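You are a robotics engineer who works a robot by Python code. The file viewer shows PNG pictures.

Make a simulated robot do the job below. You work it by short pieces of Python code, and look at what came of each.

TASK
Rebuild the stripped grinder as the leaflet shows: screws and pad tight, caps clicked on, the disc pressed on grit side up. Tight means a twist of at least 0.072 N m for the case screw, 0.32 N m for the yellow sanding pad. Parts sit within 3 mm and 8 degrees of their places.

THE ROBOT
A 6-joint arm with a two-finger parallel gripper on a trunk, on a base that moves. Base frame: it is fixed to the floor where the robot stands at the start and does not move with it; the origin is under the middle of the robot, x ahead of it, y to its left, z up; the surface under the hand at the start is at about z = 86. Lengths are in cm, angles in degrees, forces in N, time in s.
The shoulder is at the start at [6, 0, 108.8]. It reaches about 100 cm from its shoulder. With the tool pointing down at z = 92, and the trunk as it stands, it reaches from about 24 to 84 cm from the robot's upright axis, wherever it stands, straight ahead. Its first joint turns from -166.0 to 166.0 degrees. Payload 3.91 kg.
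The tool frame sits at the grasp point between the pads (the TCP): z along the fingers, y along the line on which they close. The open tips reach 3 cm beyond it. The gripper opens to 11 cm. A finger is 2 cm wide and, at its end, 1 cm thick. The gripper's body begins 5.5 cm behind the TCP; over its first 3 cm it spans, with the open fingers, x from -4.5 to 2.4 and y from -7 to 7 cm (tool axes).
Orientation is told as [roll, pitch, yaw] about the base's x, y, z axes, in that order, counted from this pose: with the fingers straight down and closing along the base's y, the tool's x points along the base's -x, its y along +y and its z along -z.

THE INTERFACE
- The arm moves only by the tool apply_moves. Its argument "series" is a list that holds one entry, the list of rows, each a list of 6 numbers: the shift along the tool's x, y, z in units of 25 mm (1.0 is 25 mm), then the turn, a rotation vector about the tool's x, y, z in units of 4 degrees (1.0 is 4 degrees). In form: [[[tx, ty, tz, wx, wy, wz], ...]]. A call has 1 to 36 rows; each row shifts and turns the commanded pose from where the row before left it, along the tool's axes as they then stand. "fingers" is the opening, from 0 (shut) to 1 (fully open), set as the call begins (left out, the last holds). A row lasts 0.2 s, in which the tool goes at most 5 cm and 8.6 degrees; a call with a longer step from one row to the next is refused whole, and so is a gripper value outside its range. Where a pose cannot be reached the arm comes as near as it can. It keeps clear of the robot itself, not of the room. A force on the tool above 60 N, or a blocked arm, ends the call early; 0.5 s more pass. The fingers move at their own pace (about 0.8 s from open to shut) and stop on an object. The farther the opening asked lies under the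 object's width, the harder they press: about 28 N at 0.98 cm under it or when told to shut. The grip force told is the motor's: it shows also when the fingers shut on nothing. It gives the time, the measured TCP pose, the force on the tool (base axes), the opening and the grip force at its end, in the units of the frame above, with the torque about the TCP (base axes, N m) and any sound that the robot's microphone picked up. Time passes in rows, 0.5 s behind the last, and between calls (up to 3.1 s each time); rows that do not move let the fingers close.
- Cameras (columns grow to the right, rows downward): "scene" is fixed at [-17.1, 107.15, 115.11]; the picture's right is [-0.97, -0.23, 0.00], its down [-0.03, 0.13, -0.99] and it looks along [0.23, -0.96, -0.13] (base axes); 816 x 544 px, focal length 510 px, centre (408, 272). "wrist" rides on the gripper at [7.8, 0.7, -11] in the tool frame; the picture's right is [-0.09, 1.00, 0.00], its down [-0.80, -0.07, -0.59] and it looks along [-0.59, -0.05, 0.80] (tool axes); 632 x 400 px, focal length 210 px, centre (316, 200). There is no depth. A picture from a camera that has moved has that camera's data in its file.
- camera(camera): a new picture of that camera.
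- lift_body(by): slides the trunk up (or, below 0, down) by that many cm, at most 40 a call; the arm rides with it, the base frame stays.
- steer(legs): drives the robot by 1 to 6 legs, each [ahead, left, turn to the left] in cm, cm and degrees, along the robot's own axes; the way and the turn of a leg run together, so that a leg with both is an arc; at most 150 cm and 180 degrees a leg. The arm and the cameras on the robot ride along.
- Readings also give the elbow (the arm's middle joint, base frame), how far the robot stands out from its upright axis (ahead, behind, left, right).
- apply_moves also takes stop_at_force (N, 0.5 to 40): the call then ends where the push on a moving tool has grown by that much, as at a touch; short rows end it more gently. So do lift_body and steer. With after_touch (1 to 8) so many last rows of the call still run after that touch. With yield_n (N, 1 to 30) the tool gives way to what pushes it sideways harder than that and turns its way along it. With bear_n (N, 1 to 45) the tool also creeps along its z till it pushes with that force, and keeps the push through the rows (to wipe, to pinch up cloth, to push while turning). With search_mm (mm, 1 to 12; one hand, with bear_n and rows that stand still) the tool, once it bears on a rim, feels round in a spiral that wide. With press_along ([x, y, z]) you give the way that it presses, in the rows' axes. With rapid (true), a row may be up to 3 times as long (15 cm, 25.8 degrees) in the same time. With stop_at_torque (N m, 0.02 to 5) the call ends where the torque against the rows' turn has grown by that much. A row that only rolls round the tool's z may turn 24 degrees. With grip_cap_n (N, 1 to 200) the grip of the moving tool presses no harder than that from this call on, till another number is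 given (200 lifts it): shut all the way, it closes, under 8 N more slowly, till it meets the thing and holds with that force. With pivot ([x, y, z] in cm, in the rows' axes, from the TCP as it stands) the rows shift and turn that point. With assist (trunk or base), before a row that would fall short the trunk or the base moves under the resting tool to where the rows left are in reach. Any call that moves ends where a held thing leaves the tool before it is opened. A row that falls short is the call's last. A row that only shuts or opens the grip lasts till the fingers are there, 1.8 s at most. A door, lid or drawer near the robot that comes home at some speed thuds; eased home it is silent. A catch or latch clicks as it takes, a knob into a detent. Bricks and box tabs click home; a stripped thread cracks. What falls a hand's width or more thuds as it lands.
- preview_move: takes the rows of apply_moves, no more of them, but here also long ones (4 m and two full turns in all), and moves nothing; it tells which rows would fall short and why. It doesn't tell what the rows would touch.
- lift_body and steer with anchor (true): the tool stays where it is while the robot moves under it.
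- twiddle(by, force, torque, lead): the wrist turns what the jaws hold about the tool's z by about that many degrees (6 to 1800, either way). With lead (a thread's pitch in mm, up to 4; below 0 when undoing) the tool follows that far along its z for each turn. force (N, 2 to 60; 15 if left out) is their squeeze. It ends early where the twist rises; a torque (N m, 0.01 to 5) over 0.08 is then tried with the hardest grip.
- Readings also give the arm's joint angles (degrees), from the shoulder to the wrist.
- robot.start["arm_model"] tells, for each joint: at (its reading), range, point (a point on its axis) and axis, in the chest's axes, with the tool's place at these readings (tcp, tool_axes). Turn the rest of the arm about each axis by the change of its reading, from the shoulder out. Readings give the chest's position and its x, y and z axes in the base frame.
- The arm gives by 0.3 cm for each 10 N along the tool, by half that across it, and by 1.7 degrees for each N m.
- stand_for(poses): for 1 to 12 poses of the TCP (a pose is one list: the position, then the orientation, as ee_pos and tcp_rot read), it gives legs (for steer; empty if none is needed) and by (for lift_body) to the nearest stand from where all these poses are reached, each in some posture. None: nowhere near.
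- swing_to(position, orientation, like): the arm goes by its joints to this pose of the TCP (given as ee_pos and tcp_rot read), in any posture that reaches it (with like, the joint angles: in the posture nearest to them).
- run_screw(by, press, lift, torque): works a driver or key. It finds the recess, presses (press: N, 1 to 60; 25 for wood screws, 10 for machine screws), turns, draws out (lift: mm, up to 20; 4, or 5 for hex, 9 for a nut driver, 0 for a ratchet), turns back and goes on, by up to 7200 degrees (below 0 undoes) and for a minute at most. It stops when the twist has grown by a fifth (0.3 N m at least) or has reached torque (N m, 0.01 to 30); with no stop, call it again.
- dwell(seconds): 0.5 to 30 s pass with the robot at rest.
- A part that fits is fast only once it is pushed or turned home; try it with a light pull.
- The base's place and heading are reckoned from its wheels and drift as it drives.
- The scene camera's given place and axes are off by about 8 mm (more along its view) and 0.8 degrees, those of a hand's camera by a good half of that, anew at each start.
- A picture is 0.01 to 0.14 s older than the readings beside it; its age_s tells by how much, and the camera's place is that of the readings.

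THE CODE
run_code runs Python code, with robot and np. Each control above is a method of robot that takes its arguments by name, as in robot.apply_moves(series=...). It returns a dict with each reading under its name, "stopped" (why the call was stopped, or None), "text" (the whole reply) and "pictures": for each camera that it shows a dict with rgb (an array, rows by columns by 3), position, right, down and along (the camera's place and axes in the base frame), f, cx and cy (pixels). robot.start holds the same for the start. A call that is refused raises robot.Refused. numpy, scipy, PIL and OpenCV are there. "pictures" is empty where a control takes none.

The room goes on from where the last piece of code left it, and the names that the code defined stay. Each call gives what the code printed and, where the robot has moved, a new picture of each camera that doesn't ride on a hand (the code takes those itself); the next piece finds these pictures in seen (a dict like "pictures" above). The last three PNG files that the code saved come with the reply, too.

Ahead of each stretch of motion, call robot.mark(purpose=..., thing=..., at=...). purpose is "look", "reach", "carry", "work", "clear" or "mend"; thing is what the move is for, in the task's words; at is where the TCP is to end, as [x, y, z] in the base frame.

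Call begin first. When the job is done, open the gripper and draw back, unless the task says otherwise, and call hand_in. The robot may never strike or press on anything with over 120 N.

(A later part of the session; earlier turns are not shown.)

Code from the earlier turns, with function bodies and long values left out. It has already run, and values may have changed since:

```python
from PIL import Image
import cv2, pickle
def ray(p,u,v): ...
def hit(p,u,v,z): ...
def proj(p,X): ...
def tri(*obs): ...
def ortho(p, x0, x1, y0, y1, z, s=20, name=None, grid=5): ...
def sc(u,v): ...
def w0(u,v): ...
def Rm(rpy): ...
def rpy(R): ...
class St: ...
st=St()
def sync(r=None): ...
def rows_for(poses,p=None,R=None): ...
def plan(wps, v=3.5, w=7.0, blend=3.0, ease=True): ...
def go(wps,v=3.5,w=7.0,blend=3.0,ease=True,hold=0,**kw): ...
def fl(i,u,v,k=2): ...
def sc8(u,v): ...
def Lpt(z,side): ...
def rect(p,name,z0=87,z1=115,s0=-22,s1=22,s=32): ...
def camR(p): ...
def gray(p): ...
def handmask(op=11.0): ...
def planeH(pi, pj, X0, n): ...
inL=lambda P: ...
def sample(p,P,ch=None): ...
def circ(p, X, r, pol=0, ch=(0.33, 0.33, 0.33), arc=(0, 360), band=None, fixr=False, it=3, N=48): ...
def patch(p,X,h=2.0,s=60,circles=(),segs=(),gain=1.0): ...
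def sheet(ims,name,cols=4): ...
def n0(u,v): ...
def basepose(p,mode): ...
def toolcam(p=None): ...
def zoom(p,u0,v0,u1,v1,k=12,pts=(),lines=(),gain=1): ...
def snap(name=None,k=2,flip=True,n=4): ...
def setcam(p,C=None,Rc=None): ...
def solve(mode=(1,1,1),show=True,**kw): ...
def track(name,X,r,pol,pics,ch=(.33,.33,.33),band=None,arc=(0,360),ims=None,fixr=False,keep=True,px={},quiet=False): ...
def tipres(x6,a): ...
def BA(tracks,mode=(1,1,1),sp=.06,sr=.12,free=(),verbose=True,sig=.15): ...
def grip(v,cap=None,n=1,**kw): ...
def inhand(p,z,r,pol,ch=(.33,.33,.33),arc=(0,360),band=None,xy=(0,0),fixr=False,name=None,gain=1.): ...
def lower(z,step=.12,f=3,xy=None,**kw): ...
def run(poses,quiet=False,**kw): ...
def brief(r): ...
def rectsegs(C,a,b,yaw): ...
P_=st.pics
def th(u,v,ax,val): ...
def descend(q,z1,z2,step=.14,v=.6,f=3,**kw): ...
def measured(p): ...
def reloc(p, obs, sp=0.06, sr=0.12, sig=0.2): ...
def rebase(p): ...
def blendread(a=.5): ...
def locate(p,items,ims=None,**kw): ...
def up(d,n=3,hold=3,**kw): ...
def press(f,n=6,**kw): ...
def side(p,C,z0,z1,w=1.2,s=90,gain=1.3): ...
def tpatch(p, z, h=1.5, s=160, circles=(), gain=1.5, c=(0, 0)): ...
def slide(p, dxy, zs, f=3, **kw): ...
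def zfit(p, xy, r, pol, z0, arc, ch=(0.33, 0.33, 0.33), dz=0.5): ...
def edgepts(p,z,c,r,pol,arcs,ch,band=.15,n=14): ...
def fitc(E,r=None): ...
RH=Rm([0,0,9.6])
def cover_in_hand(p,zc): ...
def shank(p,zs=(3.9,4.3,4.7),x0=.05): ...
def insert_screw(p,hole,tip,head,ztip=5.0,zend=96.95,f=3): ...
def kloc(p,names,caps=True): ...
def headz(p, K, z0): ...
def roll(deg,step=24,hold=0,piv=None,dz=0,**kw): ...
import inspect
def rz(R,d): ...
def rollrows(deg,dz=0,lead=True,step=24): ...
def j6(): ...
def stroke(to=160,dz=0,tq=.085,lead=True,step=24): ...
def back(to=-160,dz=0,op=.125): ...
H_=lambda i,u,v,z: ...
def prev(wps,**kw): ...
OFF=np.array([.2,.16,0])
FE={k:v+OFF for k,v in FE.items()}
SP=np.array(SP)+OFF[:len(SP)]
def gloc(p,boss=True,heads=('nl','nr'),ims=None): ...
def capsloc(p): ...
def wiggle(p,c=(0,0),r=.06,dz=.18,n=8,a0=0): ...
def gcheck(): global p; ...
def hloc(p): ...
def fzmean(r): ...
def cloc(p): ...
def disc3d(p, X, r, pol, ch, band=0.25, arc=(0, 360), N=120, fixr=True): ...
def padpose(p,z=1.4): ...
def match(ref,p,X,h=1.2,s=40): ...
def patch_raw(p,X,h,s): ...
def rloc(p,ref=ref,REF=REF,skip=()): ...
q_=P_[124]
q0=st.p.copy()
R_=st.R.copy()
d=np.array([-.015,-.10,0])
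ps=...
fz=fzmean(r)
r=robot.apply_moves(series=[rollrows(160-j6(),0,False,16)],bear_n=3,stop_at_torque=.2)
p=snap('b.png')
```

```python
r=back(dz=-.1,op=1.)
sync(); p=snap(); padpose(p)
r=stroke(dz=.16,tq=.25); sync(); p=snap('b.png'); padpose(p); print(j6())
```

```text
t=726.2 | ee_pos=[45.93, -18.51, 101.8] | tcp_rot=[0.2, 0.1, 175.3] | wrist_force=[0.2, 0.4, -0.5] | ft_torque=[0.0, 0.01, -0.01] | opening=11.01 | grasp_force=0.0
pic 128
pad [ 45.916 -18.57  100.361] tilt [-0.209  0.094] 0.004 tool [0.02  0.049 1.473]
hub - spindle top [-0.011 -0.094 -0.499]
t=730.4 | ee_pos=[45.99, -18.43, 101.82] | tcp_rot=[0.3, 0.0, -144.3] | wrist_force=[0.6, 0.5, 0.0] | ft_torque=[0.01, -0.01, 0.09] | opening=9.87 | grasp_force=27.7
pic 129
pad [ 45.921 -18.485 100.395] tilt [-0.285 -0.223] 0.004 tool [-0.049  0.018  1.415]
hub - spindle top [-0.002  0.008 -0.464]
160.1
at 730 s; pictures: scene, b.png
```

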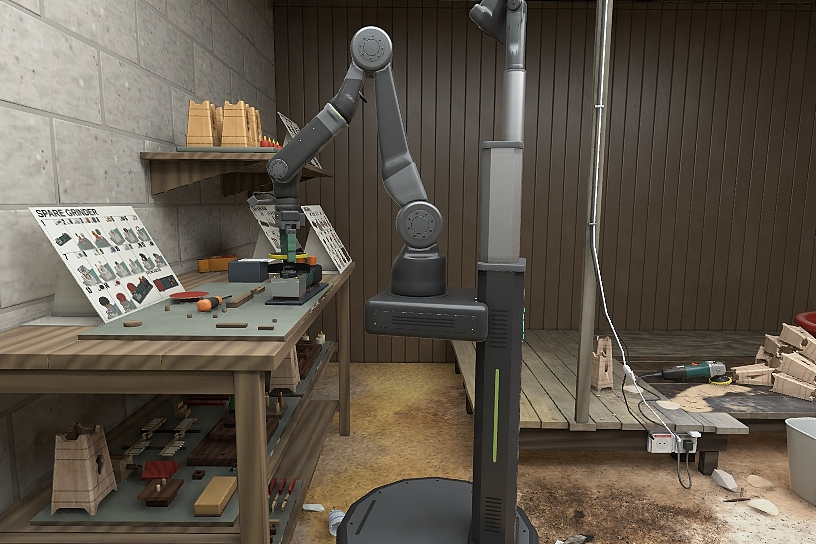

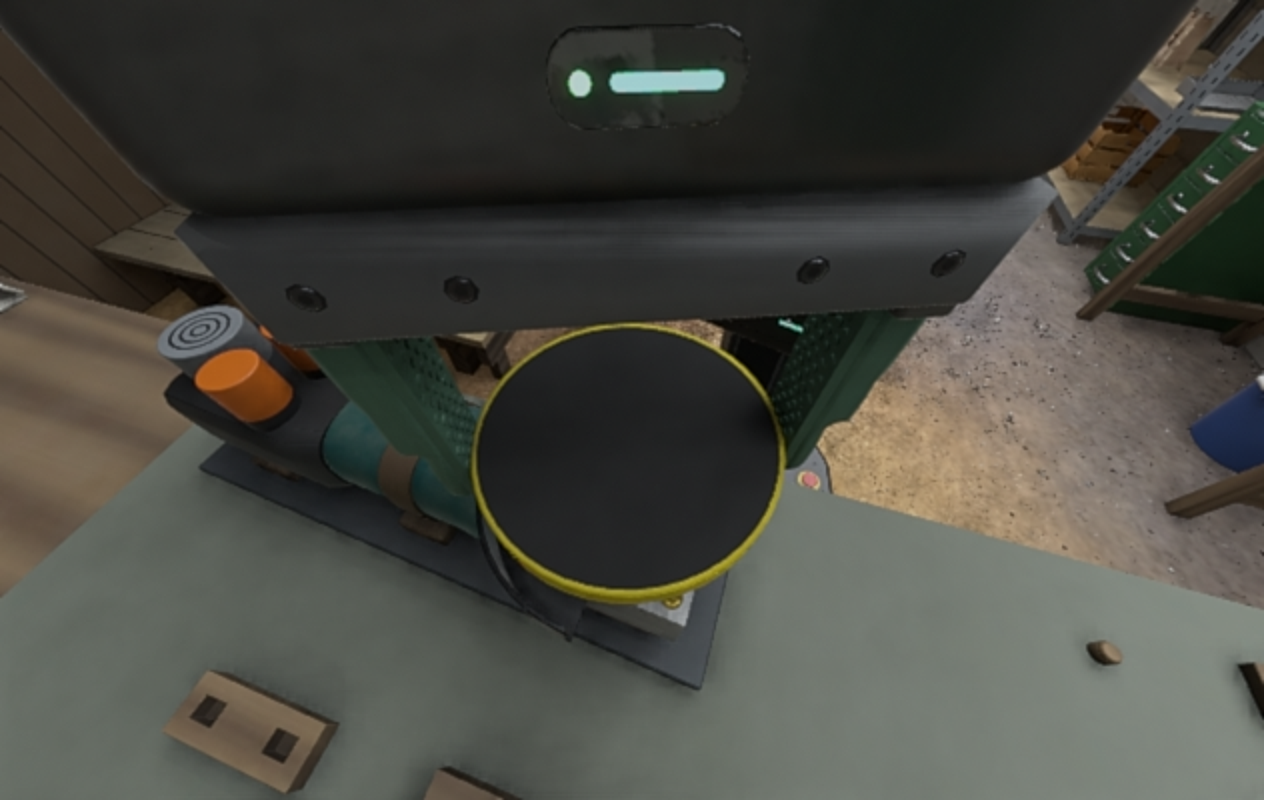

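```python
ref2=P_[127]
REF2=[(hit(*fl(127,1100,657),87.9),1.3),(hit(*fl(127,697,688),88.),1.3),(hit(*fl(127,207,713),88.4),1.3),(hit(*fl(127,277,747),88.4),1.3),(hit(*fl(127,570,638),96.),.9),(FE['capF'],1.7),(FE['ventT'],1.8),(hit(*fl(127,203,468),88.),1.5),(hit(*fl(127,684,625),93.86),.6)]
rloc(P_[129],ref2,REF2); padpose(P_[129]); padpose(P_[127])
```

```text
0 [-0.026  0.203] 0.993;  1 [0.051 0.072] 0.992;  2 [ 0.151 -0.11 ] 0.978;  3 [ 0.14  -0.069] 0.994;  4 [0.053 0.029] 0.987;  5 [ 0.029 -0.278] 0.995;  6 [ 0.009 -0.324] 0.972;  7 [ 0.097 -0.222] 0.998;  8 [0.033 0.06 ] 0.971;
reloc [ 45.892 -18.496 101.617] [   0.186   -0.039 -144.315] shift [-0.044 -0.057 -0.191  0.016  0.048  0.033] res [ 0.4  0.1  0.1  0.  -0.1 -0.2  0.1 -0.2  0.3  0.2 -0.2 -0.3  0.1 -0.2 -0.4  0.2 -0.   0.2]
reloc [ 45.893 -18.496 101.617] [   0.186   -0.051 -144.316] shift [-0.042 -0.057 -0.191  0.01   0.058  0.032] res [ 0.4  0.   0.  -0.  -0.2 -0.  -0.  -0.2  0.3  0.2 -0.  -0.2 -0.  -0.2 -0.2  0.1  0.   0.2]
pad [ 45.865 -18.543 100.201] tilt [-0.216 -0.222] 0.004 tool [-0.049  0.018  1.416]
hub - spindle top [-0.061 -0.051 -0.659]
pad [ 45.87  -18.54  100.343] tilt [-0.16  -0.142] 0.003 tool [0.04  0.014 1.415]
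hub - spindle top [-0.059 -0.052 -0.517]
at 730 s; pictures: none, as the robot has not moved
```

```python
tot=473
for k in range(6):
    r=back(op=1.); a=j6(); r=stroke(dz=.135,tq=.25); tot+=j6()-a; print('total',tot)
    if r['stopped'] or r['ee_pos'][2]<100.7: break
sync(); p=snap('b.png'); padpose(p); print(j6())
```

```text
t=734.5 | ee_pos=[45.99, -18.44, 101.84] | tcp_rot=[0.4, -0.1, 175.6] | wrist_force=[-0.8, 0.0, 0.7] | ft_torque=[-0.02, -0.02, 0.0] | opening=11.0 | grasp_force=0.2
t=738.4 | ee_pos=[45.84, -18.48, 101.45] | tcp_rot=[0.3, -0.1, -144.1] | wrist_force=[-2.5, 0.0, 0.1] | ft_torque=[0.01, 0.01, 0.08] | opening=9.88 | grasp_force=27.7
total 792.6
t=742.4 | ee_pos=[46.0, -18.46, 101.46] | tcp_rot=[0.4, 0.1, 176.2] | wrist_force=[0.9, 0.5, 0.3] | ft_torque=[0.0, 0.02, 0.01] | opening=11.04 | grasp_force=0.0
t=746.5 | ee_pos=[45.88, -18.43, 101.32] | tcp_rot=[0.5, 0.0, -144.0] | wrist_force=[0.3, 1.0, -0.3] | ft_torque=[-0.18, -0.12, 0.06] | opening=9.83 | grasp_force=27.7
total 1112.7
t=750.3 | ee_pos=[45.8, -18.53, 101.44] | tcp_rot=[0.3, -0.1, 176.2] | wrist_force=[0.7, 0.3, -1.0] | ft_torque=[-0.02, 0.0, -0.01] | opening=10.99 | grasp_force=0.0
t=754.4 | ee_pos=[45.73, -18.56, 101.36] | tcp_rot=[0.4, -0.1, -137.5] | wrist_force=[-2.9, -0.2, 1.1] | ft_torque=[0.01, -0.04, -0.46] | opening=9.81 | grasp_force=28.0
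    stopped in row 16: the torque grew by the amount asked; the commanded pose is now the measured one
total 1426.3000000000002
pic 130
pad [ 45.787 -18.539  99.82 ] tilt [-0.227 -0.122] 0.004 tool [0.012 0.018 1.53 ]
hub - spindle top [-0.139 -0.051 -1.04 ]
153.3
at 754 s; pictures: scene, b.png
```

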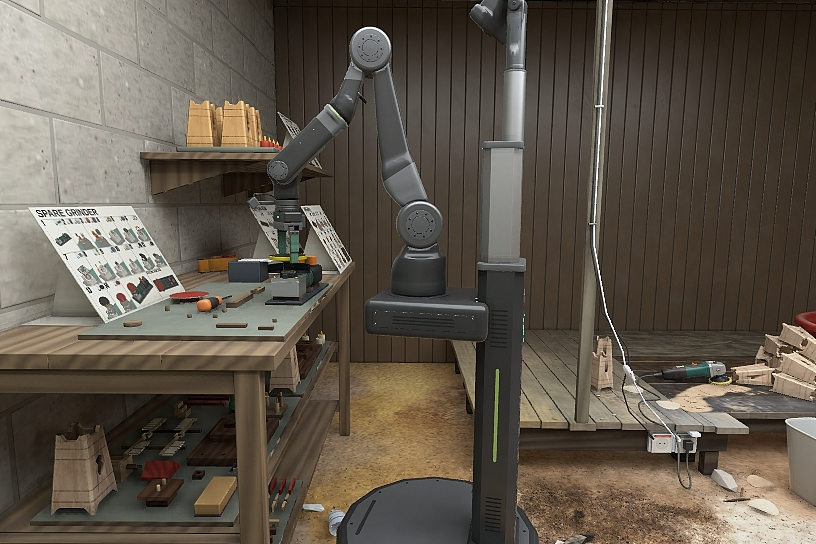

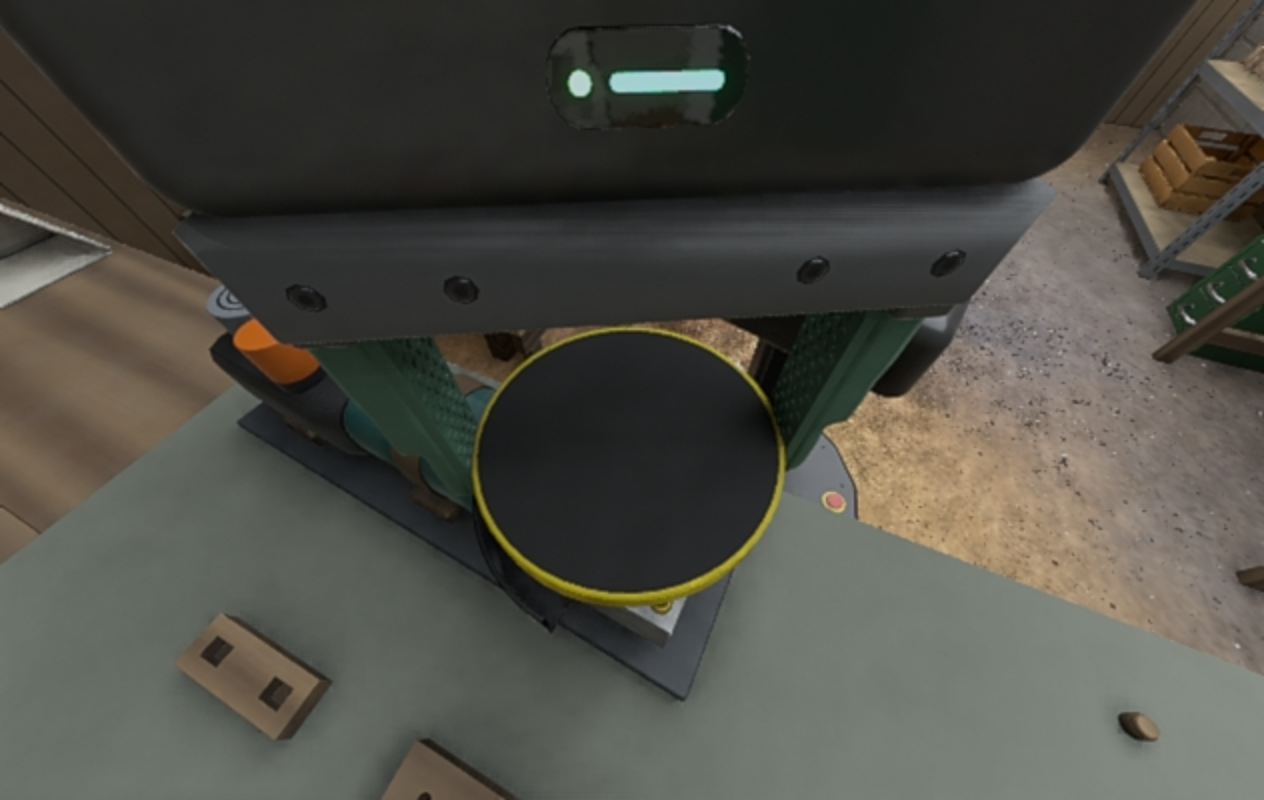

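```python
r=roll(3,step=1,hold=2); print(j6())
```

```text
t=755.4 | ee_pos=[45.73, -18.56, 101.36] | tcp_rot=[0.4, -0.1, -138.7] | wrist_force=[-2.0, -1.6, 0.1] | ft_torque=[-0.01, -0.01, 0.47] | opening=9.81 | grasp_force=27.8
    mean force: [-2.01, -0.88, 1.39]
154.5
at 755 s; pictures: scene
```

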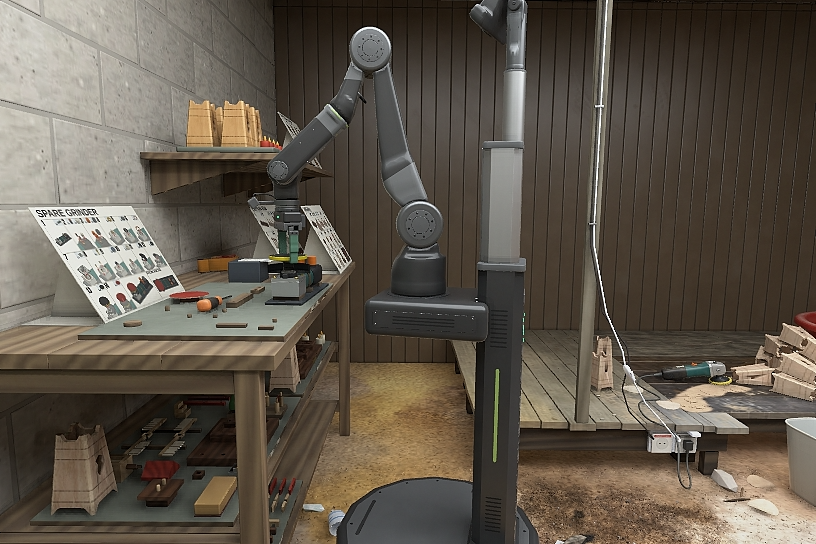

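```python
robot.mark(purpose='clear',thing='yellow sanding pad',at=[SP[0],SP[1],104.5])
r=grip(1.,n=1); sync()
p=snap(); padpose(p,1.5)
RD=(1,-.5,-.5)
for z in(88.0,88.3,88.6,88.9):
    s=f'{z}: '
    for i,arc in((108,(0,360)),(109,(0,360)),(123,(-10,280)),(26,(0,360)),(1,(0,360))):
        X=np.array([72.3,-12.2,z])
        try:
            C,rr,res=circ(P_[i],X,5.0,-1,RD,band=.9,arc=arc,it=5); s+=f' | {i} {np.round(C[:2]+(OFF[:2] if i<96 else 0),2)} r{rr:.2f} {res:.3f}'
        except Exception as e: s+=' err'
    print(s)
ims=[side(P_[i],np.array([72.3,-12.2,88.]),84,91,w=6,s=50,gain=1.5) for i in(109,123,27,97)]
sheet(ims,'a.png',cols=2)
S_pic=seen['scene']; Image.fromarray(S_pic['rgb'][270:320,160:260]).resize((1000,500),Image.BICUBIC).save('b.png')
```

```text
t=756.5 | ee_pos=[45.78, -18.53, 101.4] | tcp_rot=[0.3, 0.0, -139.7] | wrist_force=[0.6, 0.2, 0.4] | ft_torque=[0.04, 0.02, -0.04] | opening=10.98 | grasp_force=0.0
    mean force: [-0.97, -0.33, 0.45]
pic 131
pad [ 45.802 -18.57   99.813] tilt [-0.271 -0.291] 0.003 tool [-0.043  0.008  1.564]
hub - spindle top [-0.122 -0.073 -1.047]
88.0:  | 108 [ 72.93 -13.32] r5.25 0.010 | 109 [ 72.8  -13.25] r5.22 0.008 | 123 [ 72.71 -11.23] r5.26 0.009 | 26 [ 73.28 -12.93] r5.21 0.002 | 1 [ 73.07 -12.36] r5.11 0.017
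88.3:  | 108 [ 72.7  -12.92] r5.15 0.009 | 109 [ 72.58 -12.85] r5.13 0.006 | 123 [ 72.56 -11.6 ] r5.16 0.008 | 26 [ 72.95 -12.68] r5.13 0.002 | 1 [ 72.82 -12.32] r5.07 0.015
88.6:  | 108 [ 72.47 -12.52] r5.06 0.010 | 109 [ 72.35 -12.45] r5.03 0.005 | 123 [ 72.42 -11.96] r5.06 0.008 | 26 [ 72.62 -12.42] r5.05 0.002 | 1 [ 72.58 -12.27] r5.02 0.014
88.9:  | 108 [ 72.25 -12.13] r4.97 0.010 | 109 [ 72.12 -12.04] r4.93 0.006 | 123 [ 72.27 -12.33] r4.97 0.008 | 26 [ 72.29 -12.16] r4.96 0.004 | 1 [ 72.33 -12.23] r4.98 0.017
at 757 s; pictures: scene, a.png, b.png
```

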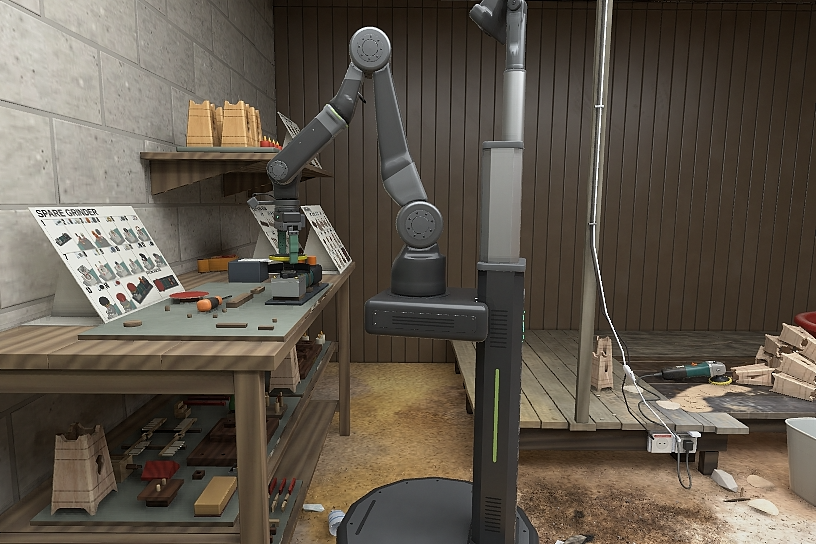

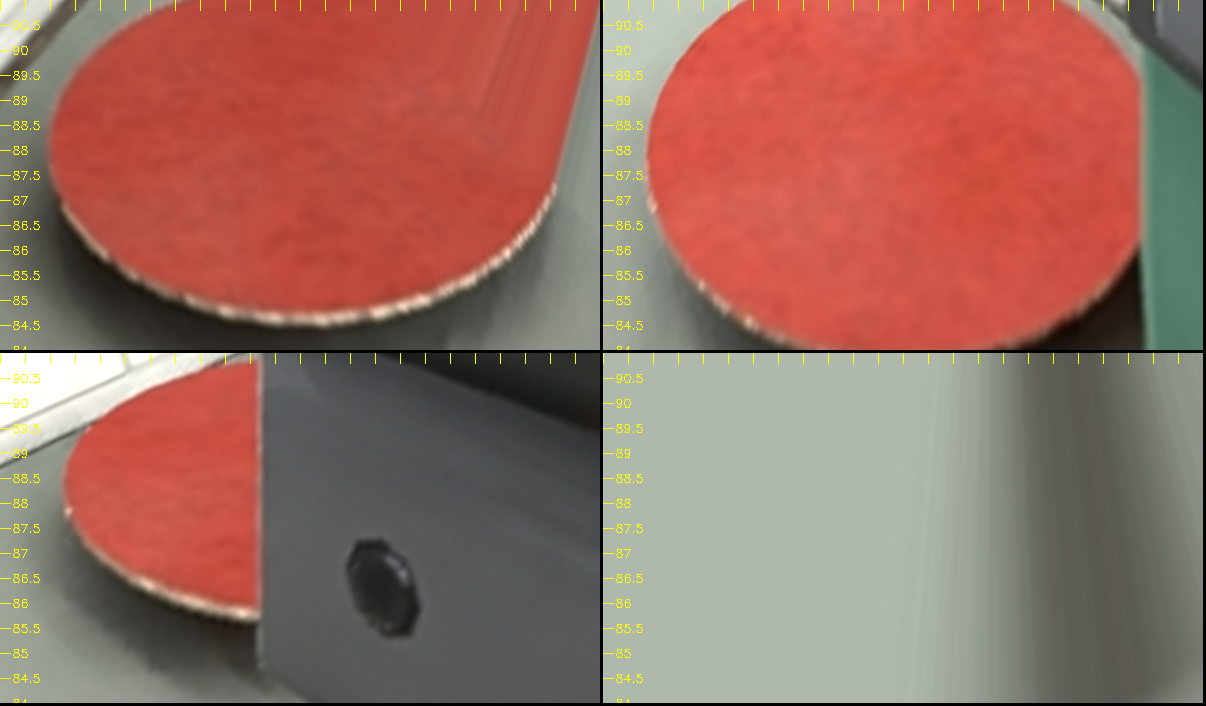

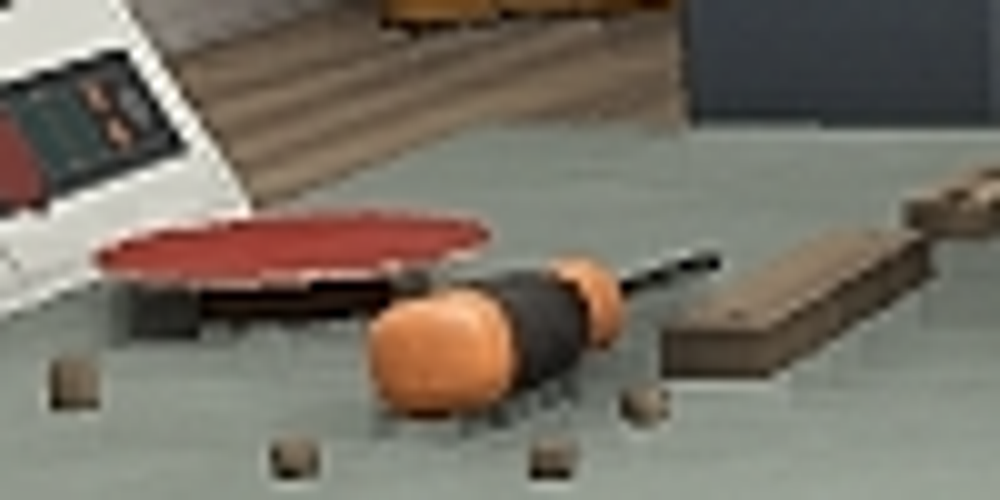

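```python
q=st.p.copy(); D=np.array([72.3,-12.22])
robot.mark(purpose='reach',thing='disc',at=[D[0],D[1],91.4])
go([([q[0],q[1],104.6],[0,0,-125]),([60,-15,103],[0,0,-45]),([D[0],D[1],98.5],[0,0,2]),([D[0],D[1],93.6],RH)],v=3.5,w=8.5,blend=2)
p=snap('b.png')
C,rr,res=circ(p,[D[0],D[1],88.83],5.0,-1,RD,band=.5,it=4); print(C,rr,res)
print(disc3d(p,C,5.0,-1,RD)); print(p['tR'].T@(C-p['tp']))
```

```text
t=761.8 | ee_pos=[72.49, -12.18, 93.47] | tcp_rot=[-0.3, 0.2, 9.6] | wrist_force=[-0.1, -0.8, -0.1] | ft_torque=[0.03, 0.04, -0.02] | opening=10.98 | grasp_force=0.1
    cmd [ 72.3  -12.22  93.6 ] [0.  0.  9.6]
pic 132
[ 72.303 -12.274  88.83 ] 5.014307888920611 0.007051826569316824
(array([ 72.282, -12.275,  88.86 ]), array([-0.204,  0.086]), 0.005653691834730098)
[ 0.1   -0.053  4.658]
at 762 s; pictures: scene, b.png
```

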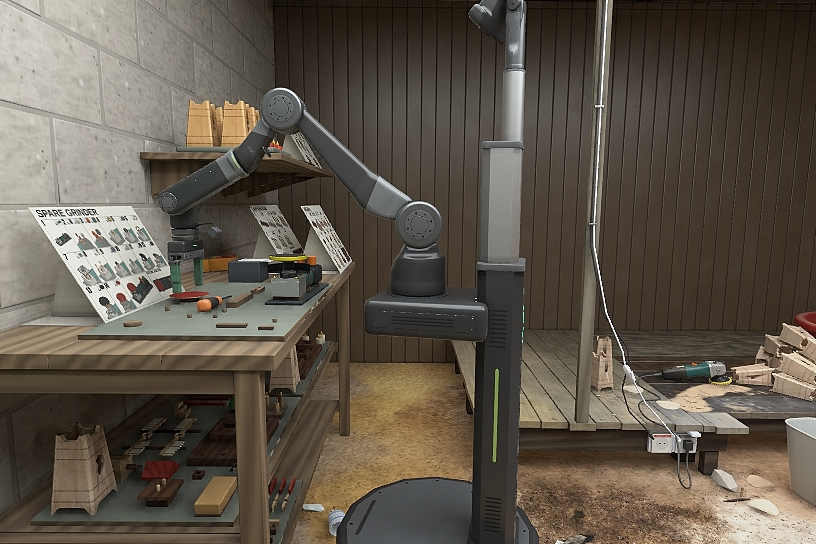

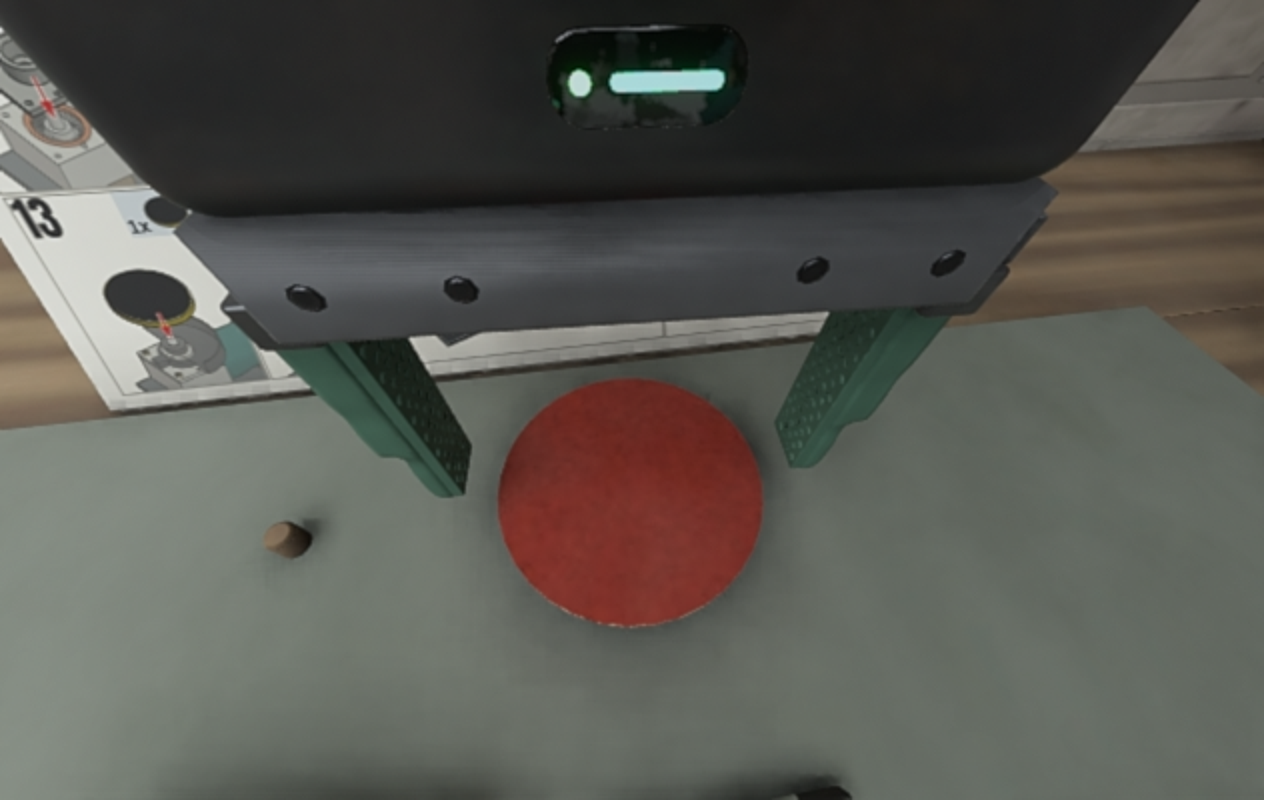

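```python
r=slide(p,(.115,-.05),[93.0,92.3,91.7,91.4,91.4],f=3)
r=grip(0,cap=12,n=2)
robot.mark(purpose='carry',thing='disc',at=[SP[0],SP[1],102.9])
q=st.p.copy()
r=run([(q+[0,0,d],st.R) for d in(.2,.6,1.2,2.0)])
p=snap('b.png')
def discpose(p,z=2.55,X=None):
    X=p['tp']+p['tR']@[0,0,z] if X is None else X
    Cw,tl,res=disc3d(p,X,5.0,-1,RD,band=.4); print('disc',Cw,'tilt',tl,round(res,3),'tool',p['tR'].T@(Cw-p['tp'])); return Cw,tl
discpose(p)
```

```text
t=763.0 | ee_pos=[72.42, -12.09, 91.42] | tcp_rot=[-0.3, 0.2, 9.6] | wrist_force=[0.2, 0.9, 0.3] | ft_torque=[0.01, -0.02, 0.02] | opening=10.98 | grasp_force=0.2
    cmd [ 72.295 -12.257  91.4  ] [-0.185  0.114  9.59 ]
t=764.8 | ee_pos=[72.28, -12.21, 91.39] | tcp_rot=[-0.4, 0.1, 9.6] | wrist_force=[0.2, -0.9, 0.0] | ft_torque=[-0.01, 0.01, -0.02] | opening=9.9 | grasp_force=9.5
    mean force: [0.01, -0.11, -0.07]
t=766.1 | ee_pos=[72.33, -12.13, 93.53] | tcp_rot=[-0.4, 0.1, 9.6] | wrist_force=[0.8, -0.2, 0.2] | ft_torque=[-0.01, 0.02, -0.05] | opening=9.9 | grasp_force=9.7
    cmd [ 72.295 -12.257  93.4  ] [-0.185  0.114  9.59 ]
pic 133
disc [ 72.282 -12.181  90.937] tilt [-0.208  0.295] 0.008 tool [0.039 0.011 2.542]
at 766 s; pictures: scene, b.png
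```

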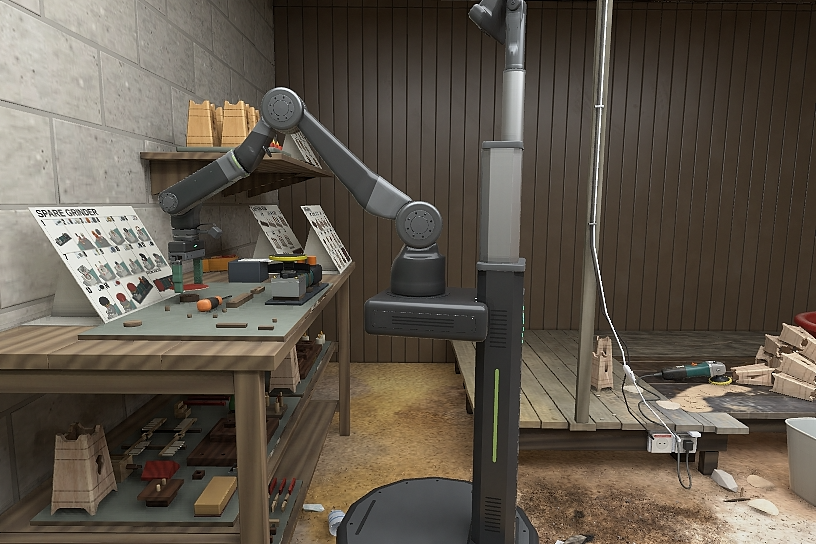

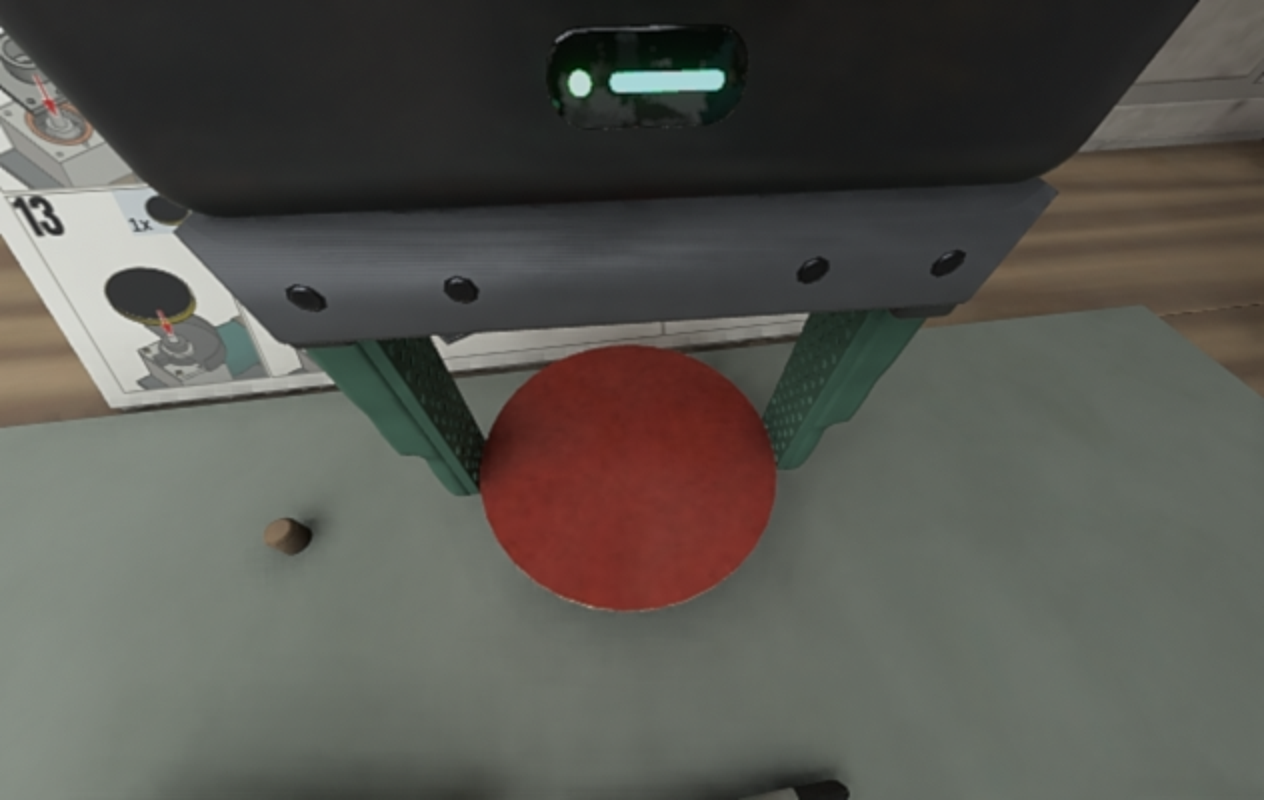

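```python
q=st.p.copy()
go([([q[0]-.5,q[1],99.5],RH),([60,-15.5,105.5],RH),([SP[0],SP[1],105.5],RH),([SP[0],SP[1],103.5],RH)],v=3,blend=2.5)
p=snap('b.png'); rloc(p); Cw,tl=discpose(p); print('disc - spindle',Cw-SP)
```

```text
t=770.1 | ee_pos=[45.99, -18.54, 103.54] | tcp_rot=[0.2, 0.2, 9.7] | wrist_force=[0.8, -0.3, 0.2] | ft_torque=[0.02, -0.02, -0.01] | opening=9.9 | grasp_force=10.1
    cmd [ 45.938 -18.481 103.5  ] [0.  0.  9.6]
pic 134
  0 [-0.032 -0.064] 0.979;  1 [-0.057 -0.061] 0.934;  2 [-0.04  -0.111] 0.998;  3 [-0.049 -0.123] 0.992;  4 [-0.026 -0.084] 0.967;  5 [-0.007 -0.113] 0.978;  6 [ 0.006 -0.102] 0.961;  7 [-0.017 -0.102] 0.992;  9 [-0.021 -0.137] 0.96;
reloc [ 45.942 -18.457 103.492] [0.195 0.018 9.624] shift [ 0.022  0.08  -0.017  0.026 -0.073 -0.02 ] res [-0.6 -0.2 -1.   0.2  0.3  0.1  0.4  0.2  0.1 -0.2  1.2 -0.5 -0.2 -0.1 -0.1  0.5  0.3  0.2]
reloc [ 45.949 -18.462 103.48 ] [0.219 0.041 9.626] shift [ 0.029  0.074 -0.029  0.046 -0.047 -0.018] res [-0.6 -0.2 -0.9  0.4  0.3  0.1  0.4  0.2  0.1 -0.2  1.2 -0.5 -0.7 -0.1 -0.3  0.5  1.4 -0.3 -0.2  0.3]
disc [ 45.784 -18.445 100.966] tilt [-1.607 -0.482] 0.022 tool [0.158 0.035 2.515]
disc - spindle [-0.154  0.037  3.106]
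at 770 s; pictures: scene, b.png
```

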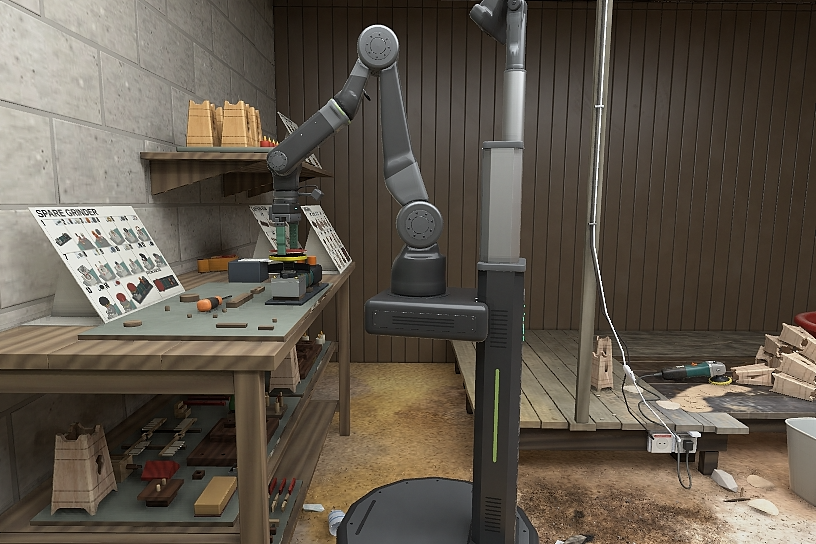

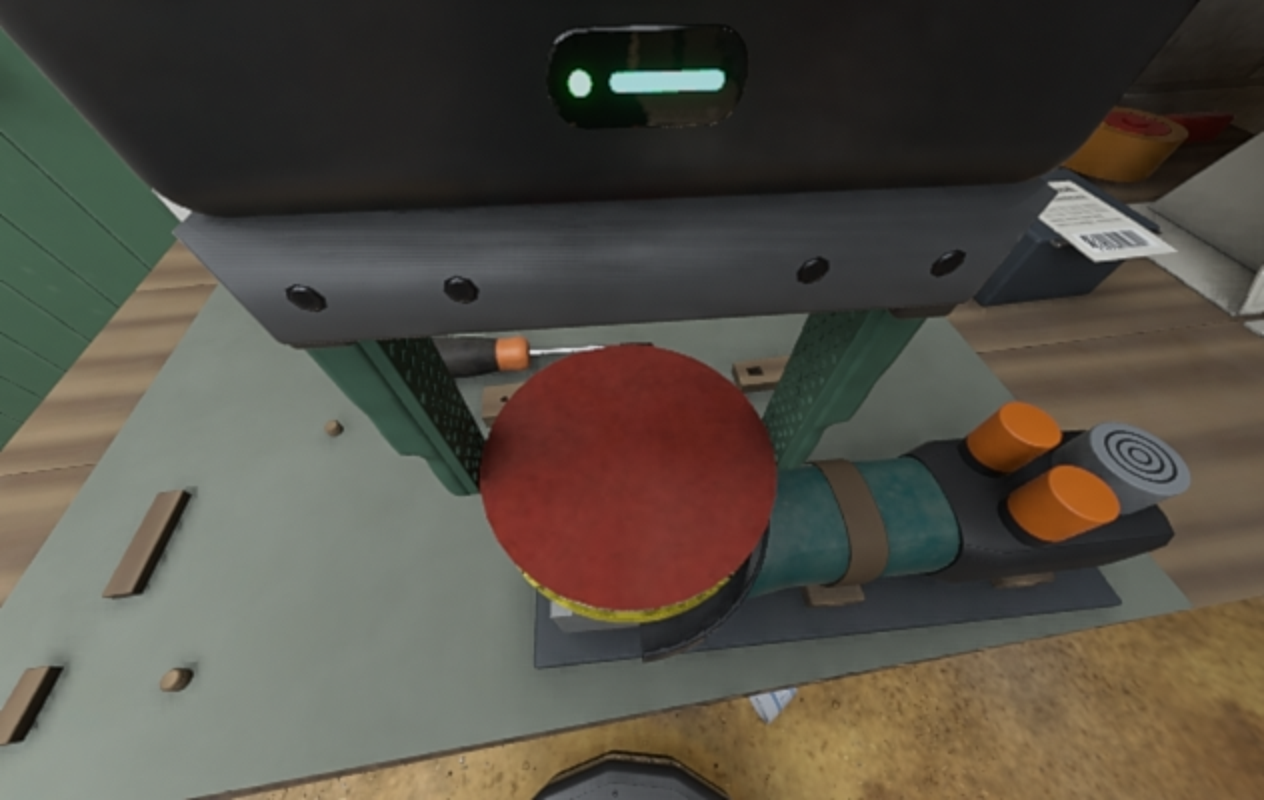

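```python
r=slide(p,(0,0),list(np.arange(103.35,102.3,-.11))+[102.3,102.3],f=3)
p=snap('b.png'); rloc(p)
RD=(1,-1,0)
Cw,tl=discpose(p); print('disc - spindle',Cw-SP)
```

```text
t=772.0 | ee_pos=[46.05, -18.5, 102.81] | tcp_rot=[0.1, 0.1, 9.7] | wrist_force=[0.3, -1.0, 1.8] | ft_torque=[-0.09, -0.02, 0.0] | opening=9.9 | grasp_force=10.1
    stopped in row 7: the force on the tool changed by as much as was asked; the commanded pose now lies on the row's line, as far along as the tool got
    cmd [ 45.949 -18.462 102.81 ] [0.219 0.041 9.626]
pic 135
  0 [-0.049 -0.042] 0.995;  1 [-0.068 -0.06 ] 0.949;  2 [-0.053 -0.066] 0.996;  3 [-0.07  -0.077] 0.998;  4 [-0.057 -0.039] 0.968;  5 [-0.047 -0.049] 0.985;  6 [-0.117  0.066] 0.974;  7 [-0.119  0.083] 0.994;  8 [-0.118  0.059] 0.969;  9 [-0.1    0.092] 0.988;
reloc [ 46.024 -18.429 102.849] [0.078 0.039 9.628] shift [ 0.041  0.044  0.067 -0.043 -0.033  0.022] res [-0.3 -0.  -0.1 -0.1  0.2  0.1  0.1  0.4  0.2 -0.   0.6 -0.3 -0.4 -0.1 -0.5  0.5  0.9  0.1 -0.5  0.3]
reloc [ 46.023 -18.426 102.85 ] [0.073 0.037 9.628] shift [ 0.041  0.047  0.068 -0.048 -0.036  0.022] res [-0.3 -0.  -0.1 -0.1  0.3  0.1  0.1  0.4  0.1  0.   0.7 -0.4 -0.4  0.1 -0.4  0.4  0.9  0.1 -0.4  0.2]
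disc [ 45.983 -18.429 100.343] tilt [ 0.093 -0.57 ] 0.009 tool [0.039 0.001 2.508]
disc - spindle [0.045 0.053 2.483]
at 772 s; pictures: scene, b.png
```

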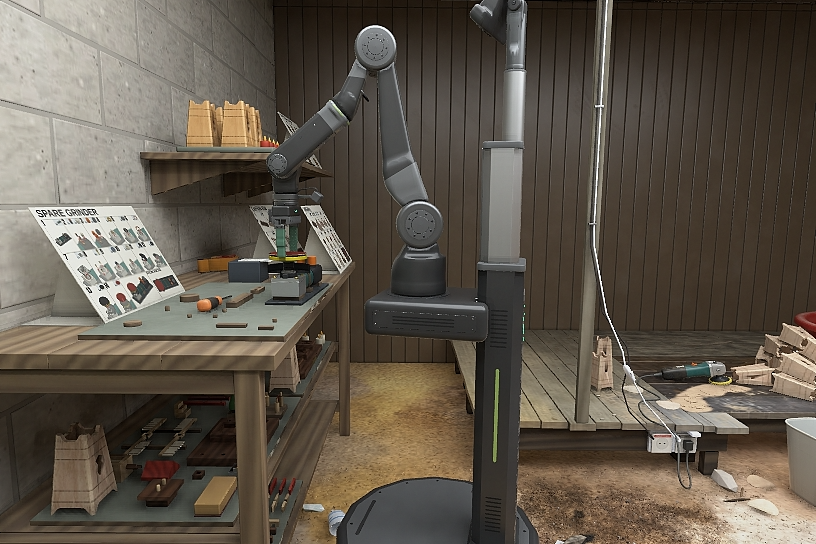

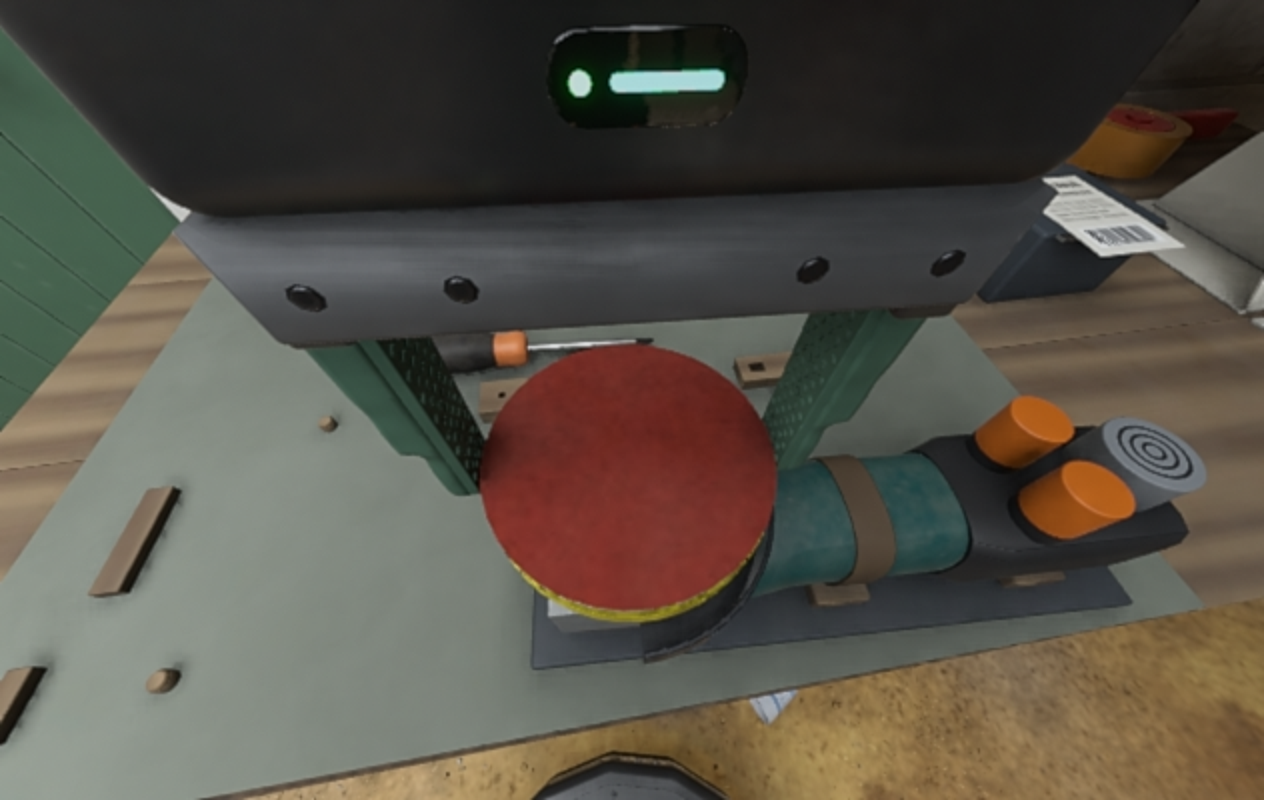

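```python
r=grip(1.,cap=200,n=2)
p=snap('b.png'); rloc(p)
Cw,tl=discpose(p,X=np.r_[SP[:2],100.0]); print('disc - spindle',Cw-SP)
```

```text
t=773.0 | ee_pos=[46.05, -18.49, 102.82] | tcp_rot=[0.1, 0.2, 9.7] | wrist_force=[0.2, 0.5, 0.1] | ft_torque=[-0.01, 0.03, 0.01] | opening=11.0 | grasp_force=0.1
    mean force: [0.01, 0.24, 0.87]
pic 136
  0 [-0.051 -0.055] 0.99;  1 [-0.126 -0.068] 0.737;  2 [-0.057 -0.09 ] 0.983;  3 [-0.08  -0.102] 0.996;  4 [-0.056 -0.057] 0.961;  5 [-0.035 -0.091] 0.962;  6 [-0.126  0.074] 0.973;  7 [-0.126  0.09 ] 0.994;  8 [-0.124  0.071] 0.98;  9 [-0.11   0.105] 0.972;
reloc [ 46.015 -18.395 102.872] [0.046 0.058 9.618] shift [ 0.032  0.068  0.08  -0.065 -0.079  0.012] res [-0.6 -0.1  0.3  0.1  0.1  0.5  0.  -0.1  1.3 -0.6 -0.5 -0.2 -0.5  0.6  0.9 -0.  -0.4  0.5]
reloc [ 46.018 -18.398 102.871] [0.05  0.06  9.622] shift [ 0.035  0.064  0.079 -0.061 -0.077  0.017] res [-0.5 -0.1  0.2  0.1  0.1  0.5  0.  -0.1  1.2 -0.6 -0.4  0.1 -0.5  0.5  0.8 -0.  -0.3  0.4]
disc [ 45.963 -18.416  99.826] tilt [-0.046 -0.263] 0.007 tool [ 0.053 -0.011  3.045]
disc - spindle [0.026 0.065 1.966]
at 773 s; pictures: scene, b.png
```

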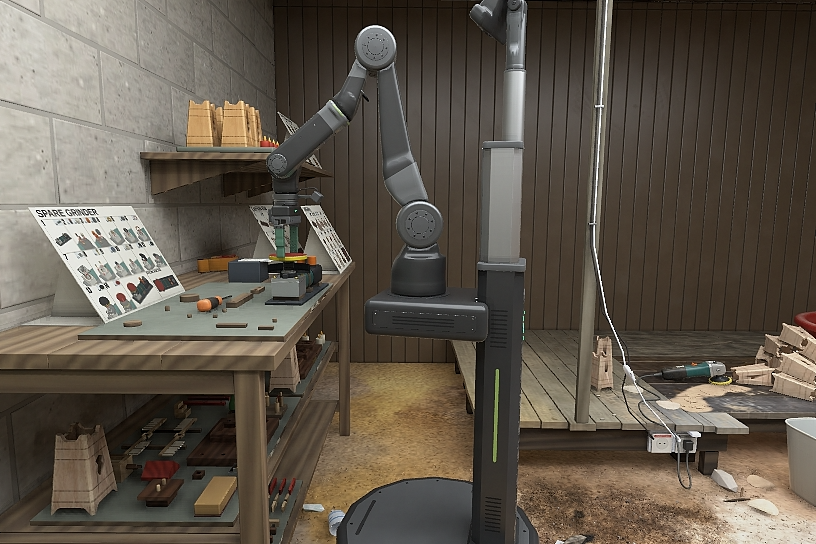

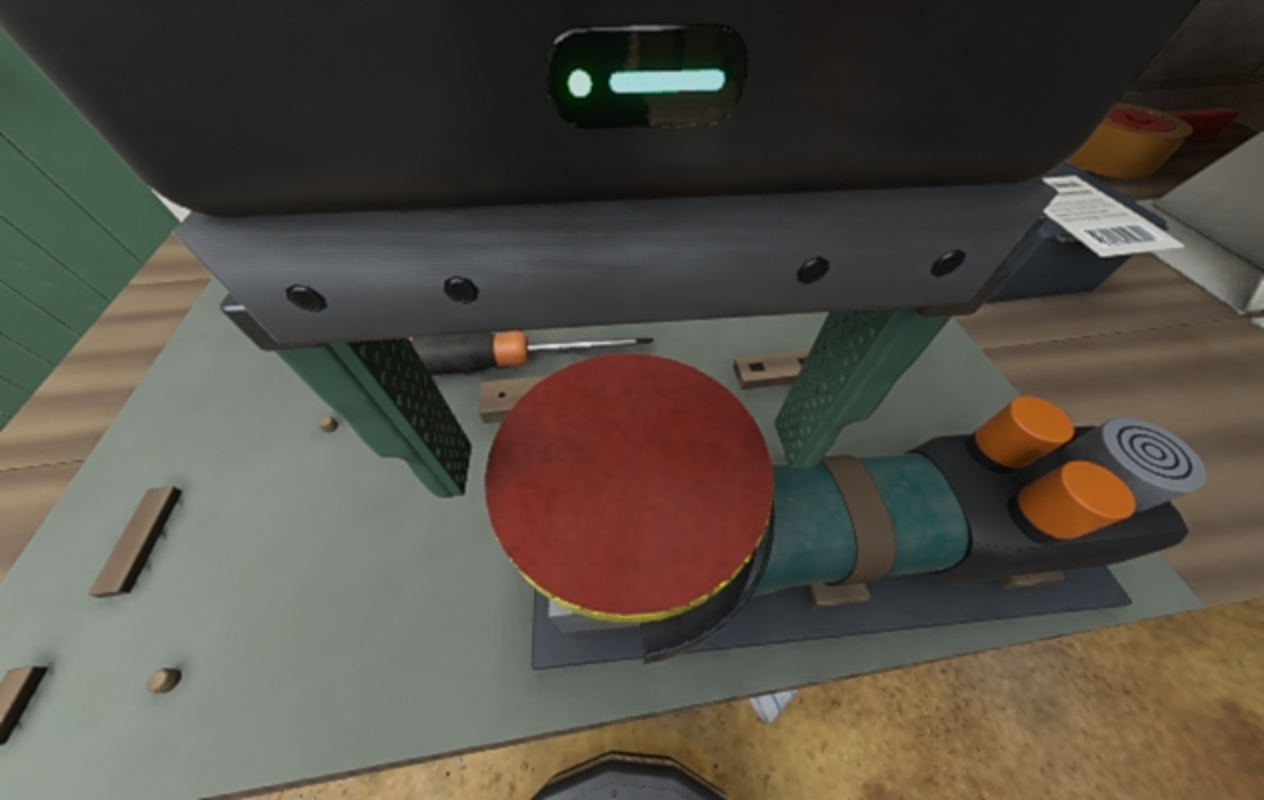

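```python
rebase(p); q=st.p.copy(); R_=st.R.copy(); c=np.array([45.93,-18.44])
robot.mark(purpose='work',thing='disc',at=[c[0],c[1],102.85])
r=run([(np.array([q[0],q[1],z]),R_) for z in(103.2,103.6,103.7)],quiet=True)
r=run([(np.array([q[0],q[1],103.7]),R_)]+[(np.array([c[0],c[1],z]),R_) for z in(103.45,103.2,103.05,102.92,102.8,102.68,102.6,102.6)],fingers=.3,stop_at_force=3)
r=press(30,n=10)
p=snap('b.png')
```

```text
t=776.4 | ee_pos=[45.95, -18.6, 102.92] | tcp_rot=[0.0, 0.1, 9.6] | wrist_force=[1.5, 0.0, 1.3] | ft_torque=[0.01, -0.05, 0.04] | opening=3.34 | grasp_force=0.1
    stopped in row 7: the force on the tool changed by as much as was asked; the commanded pose now lies on the row's line, as far along as the tool got
    cmd [ 45.93 -18.44 102.92] [0.05  0.06  9.622]
t=778.7 | ee_pos=[45.93, -18.6, 102.87] | tcp_rot=[0.0, -0.2, 9.6] | wrist_force=[0.4, -0.5, 29.9] | ft_torque=[0.0, 0.0, -0.01] | opening=3.34 | grasp_force=0.0
    mean force: [0.26, -0.05, 26.44]
pic 137
at 779 s; pictures: scene, b.png
```

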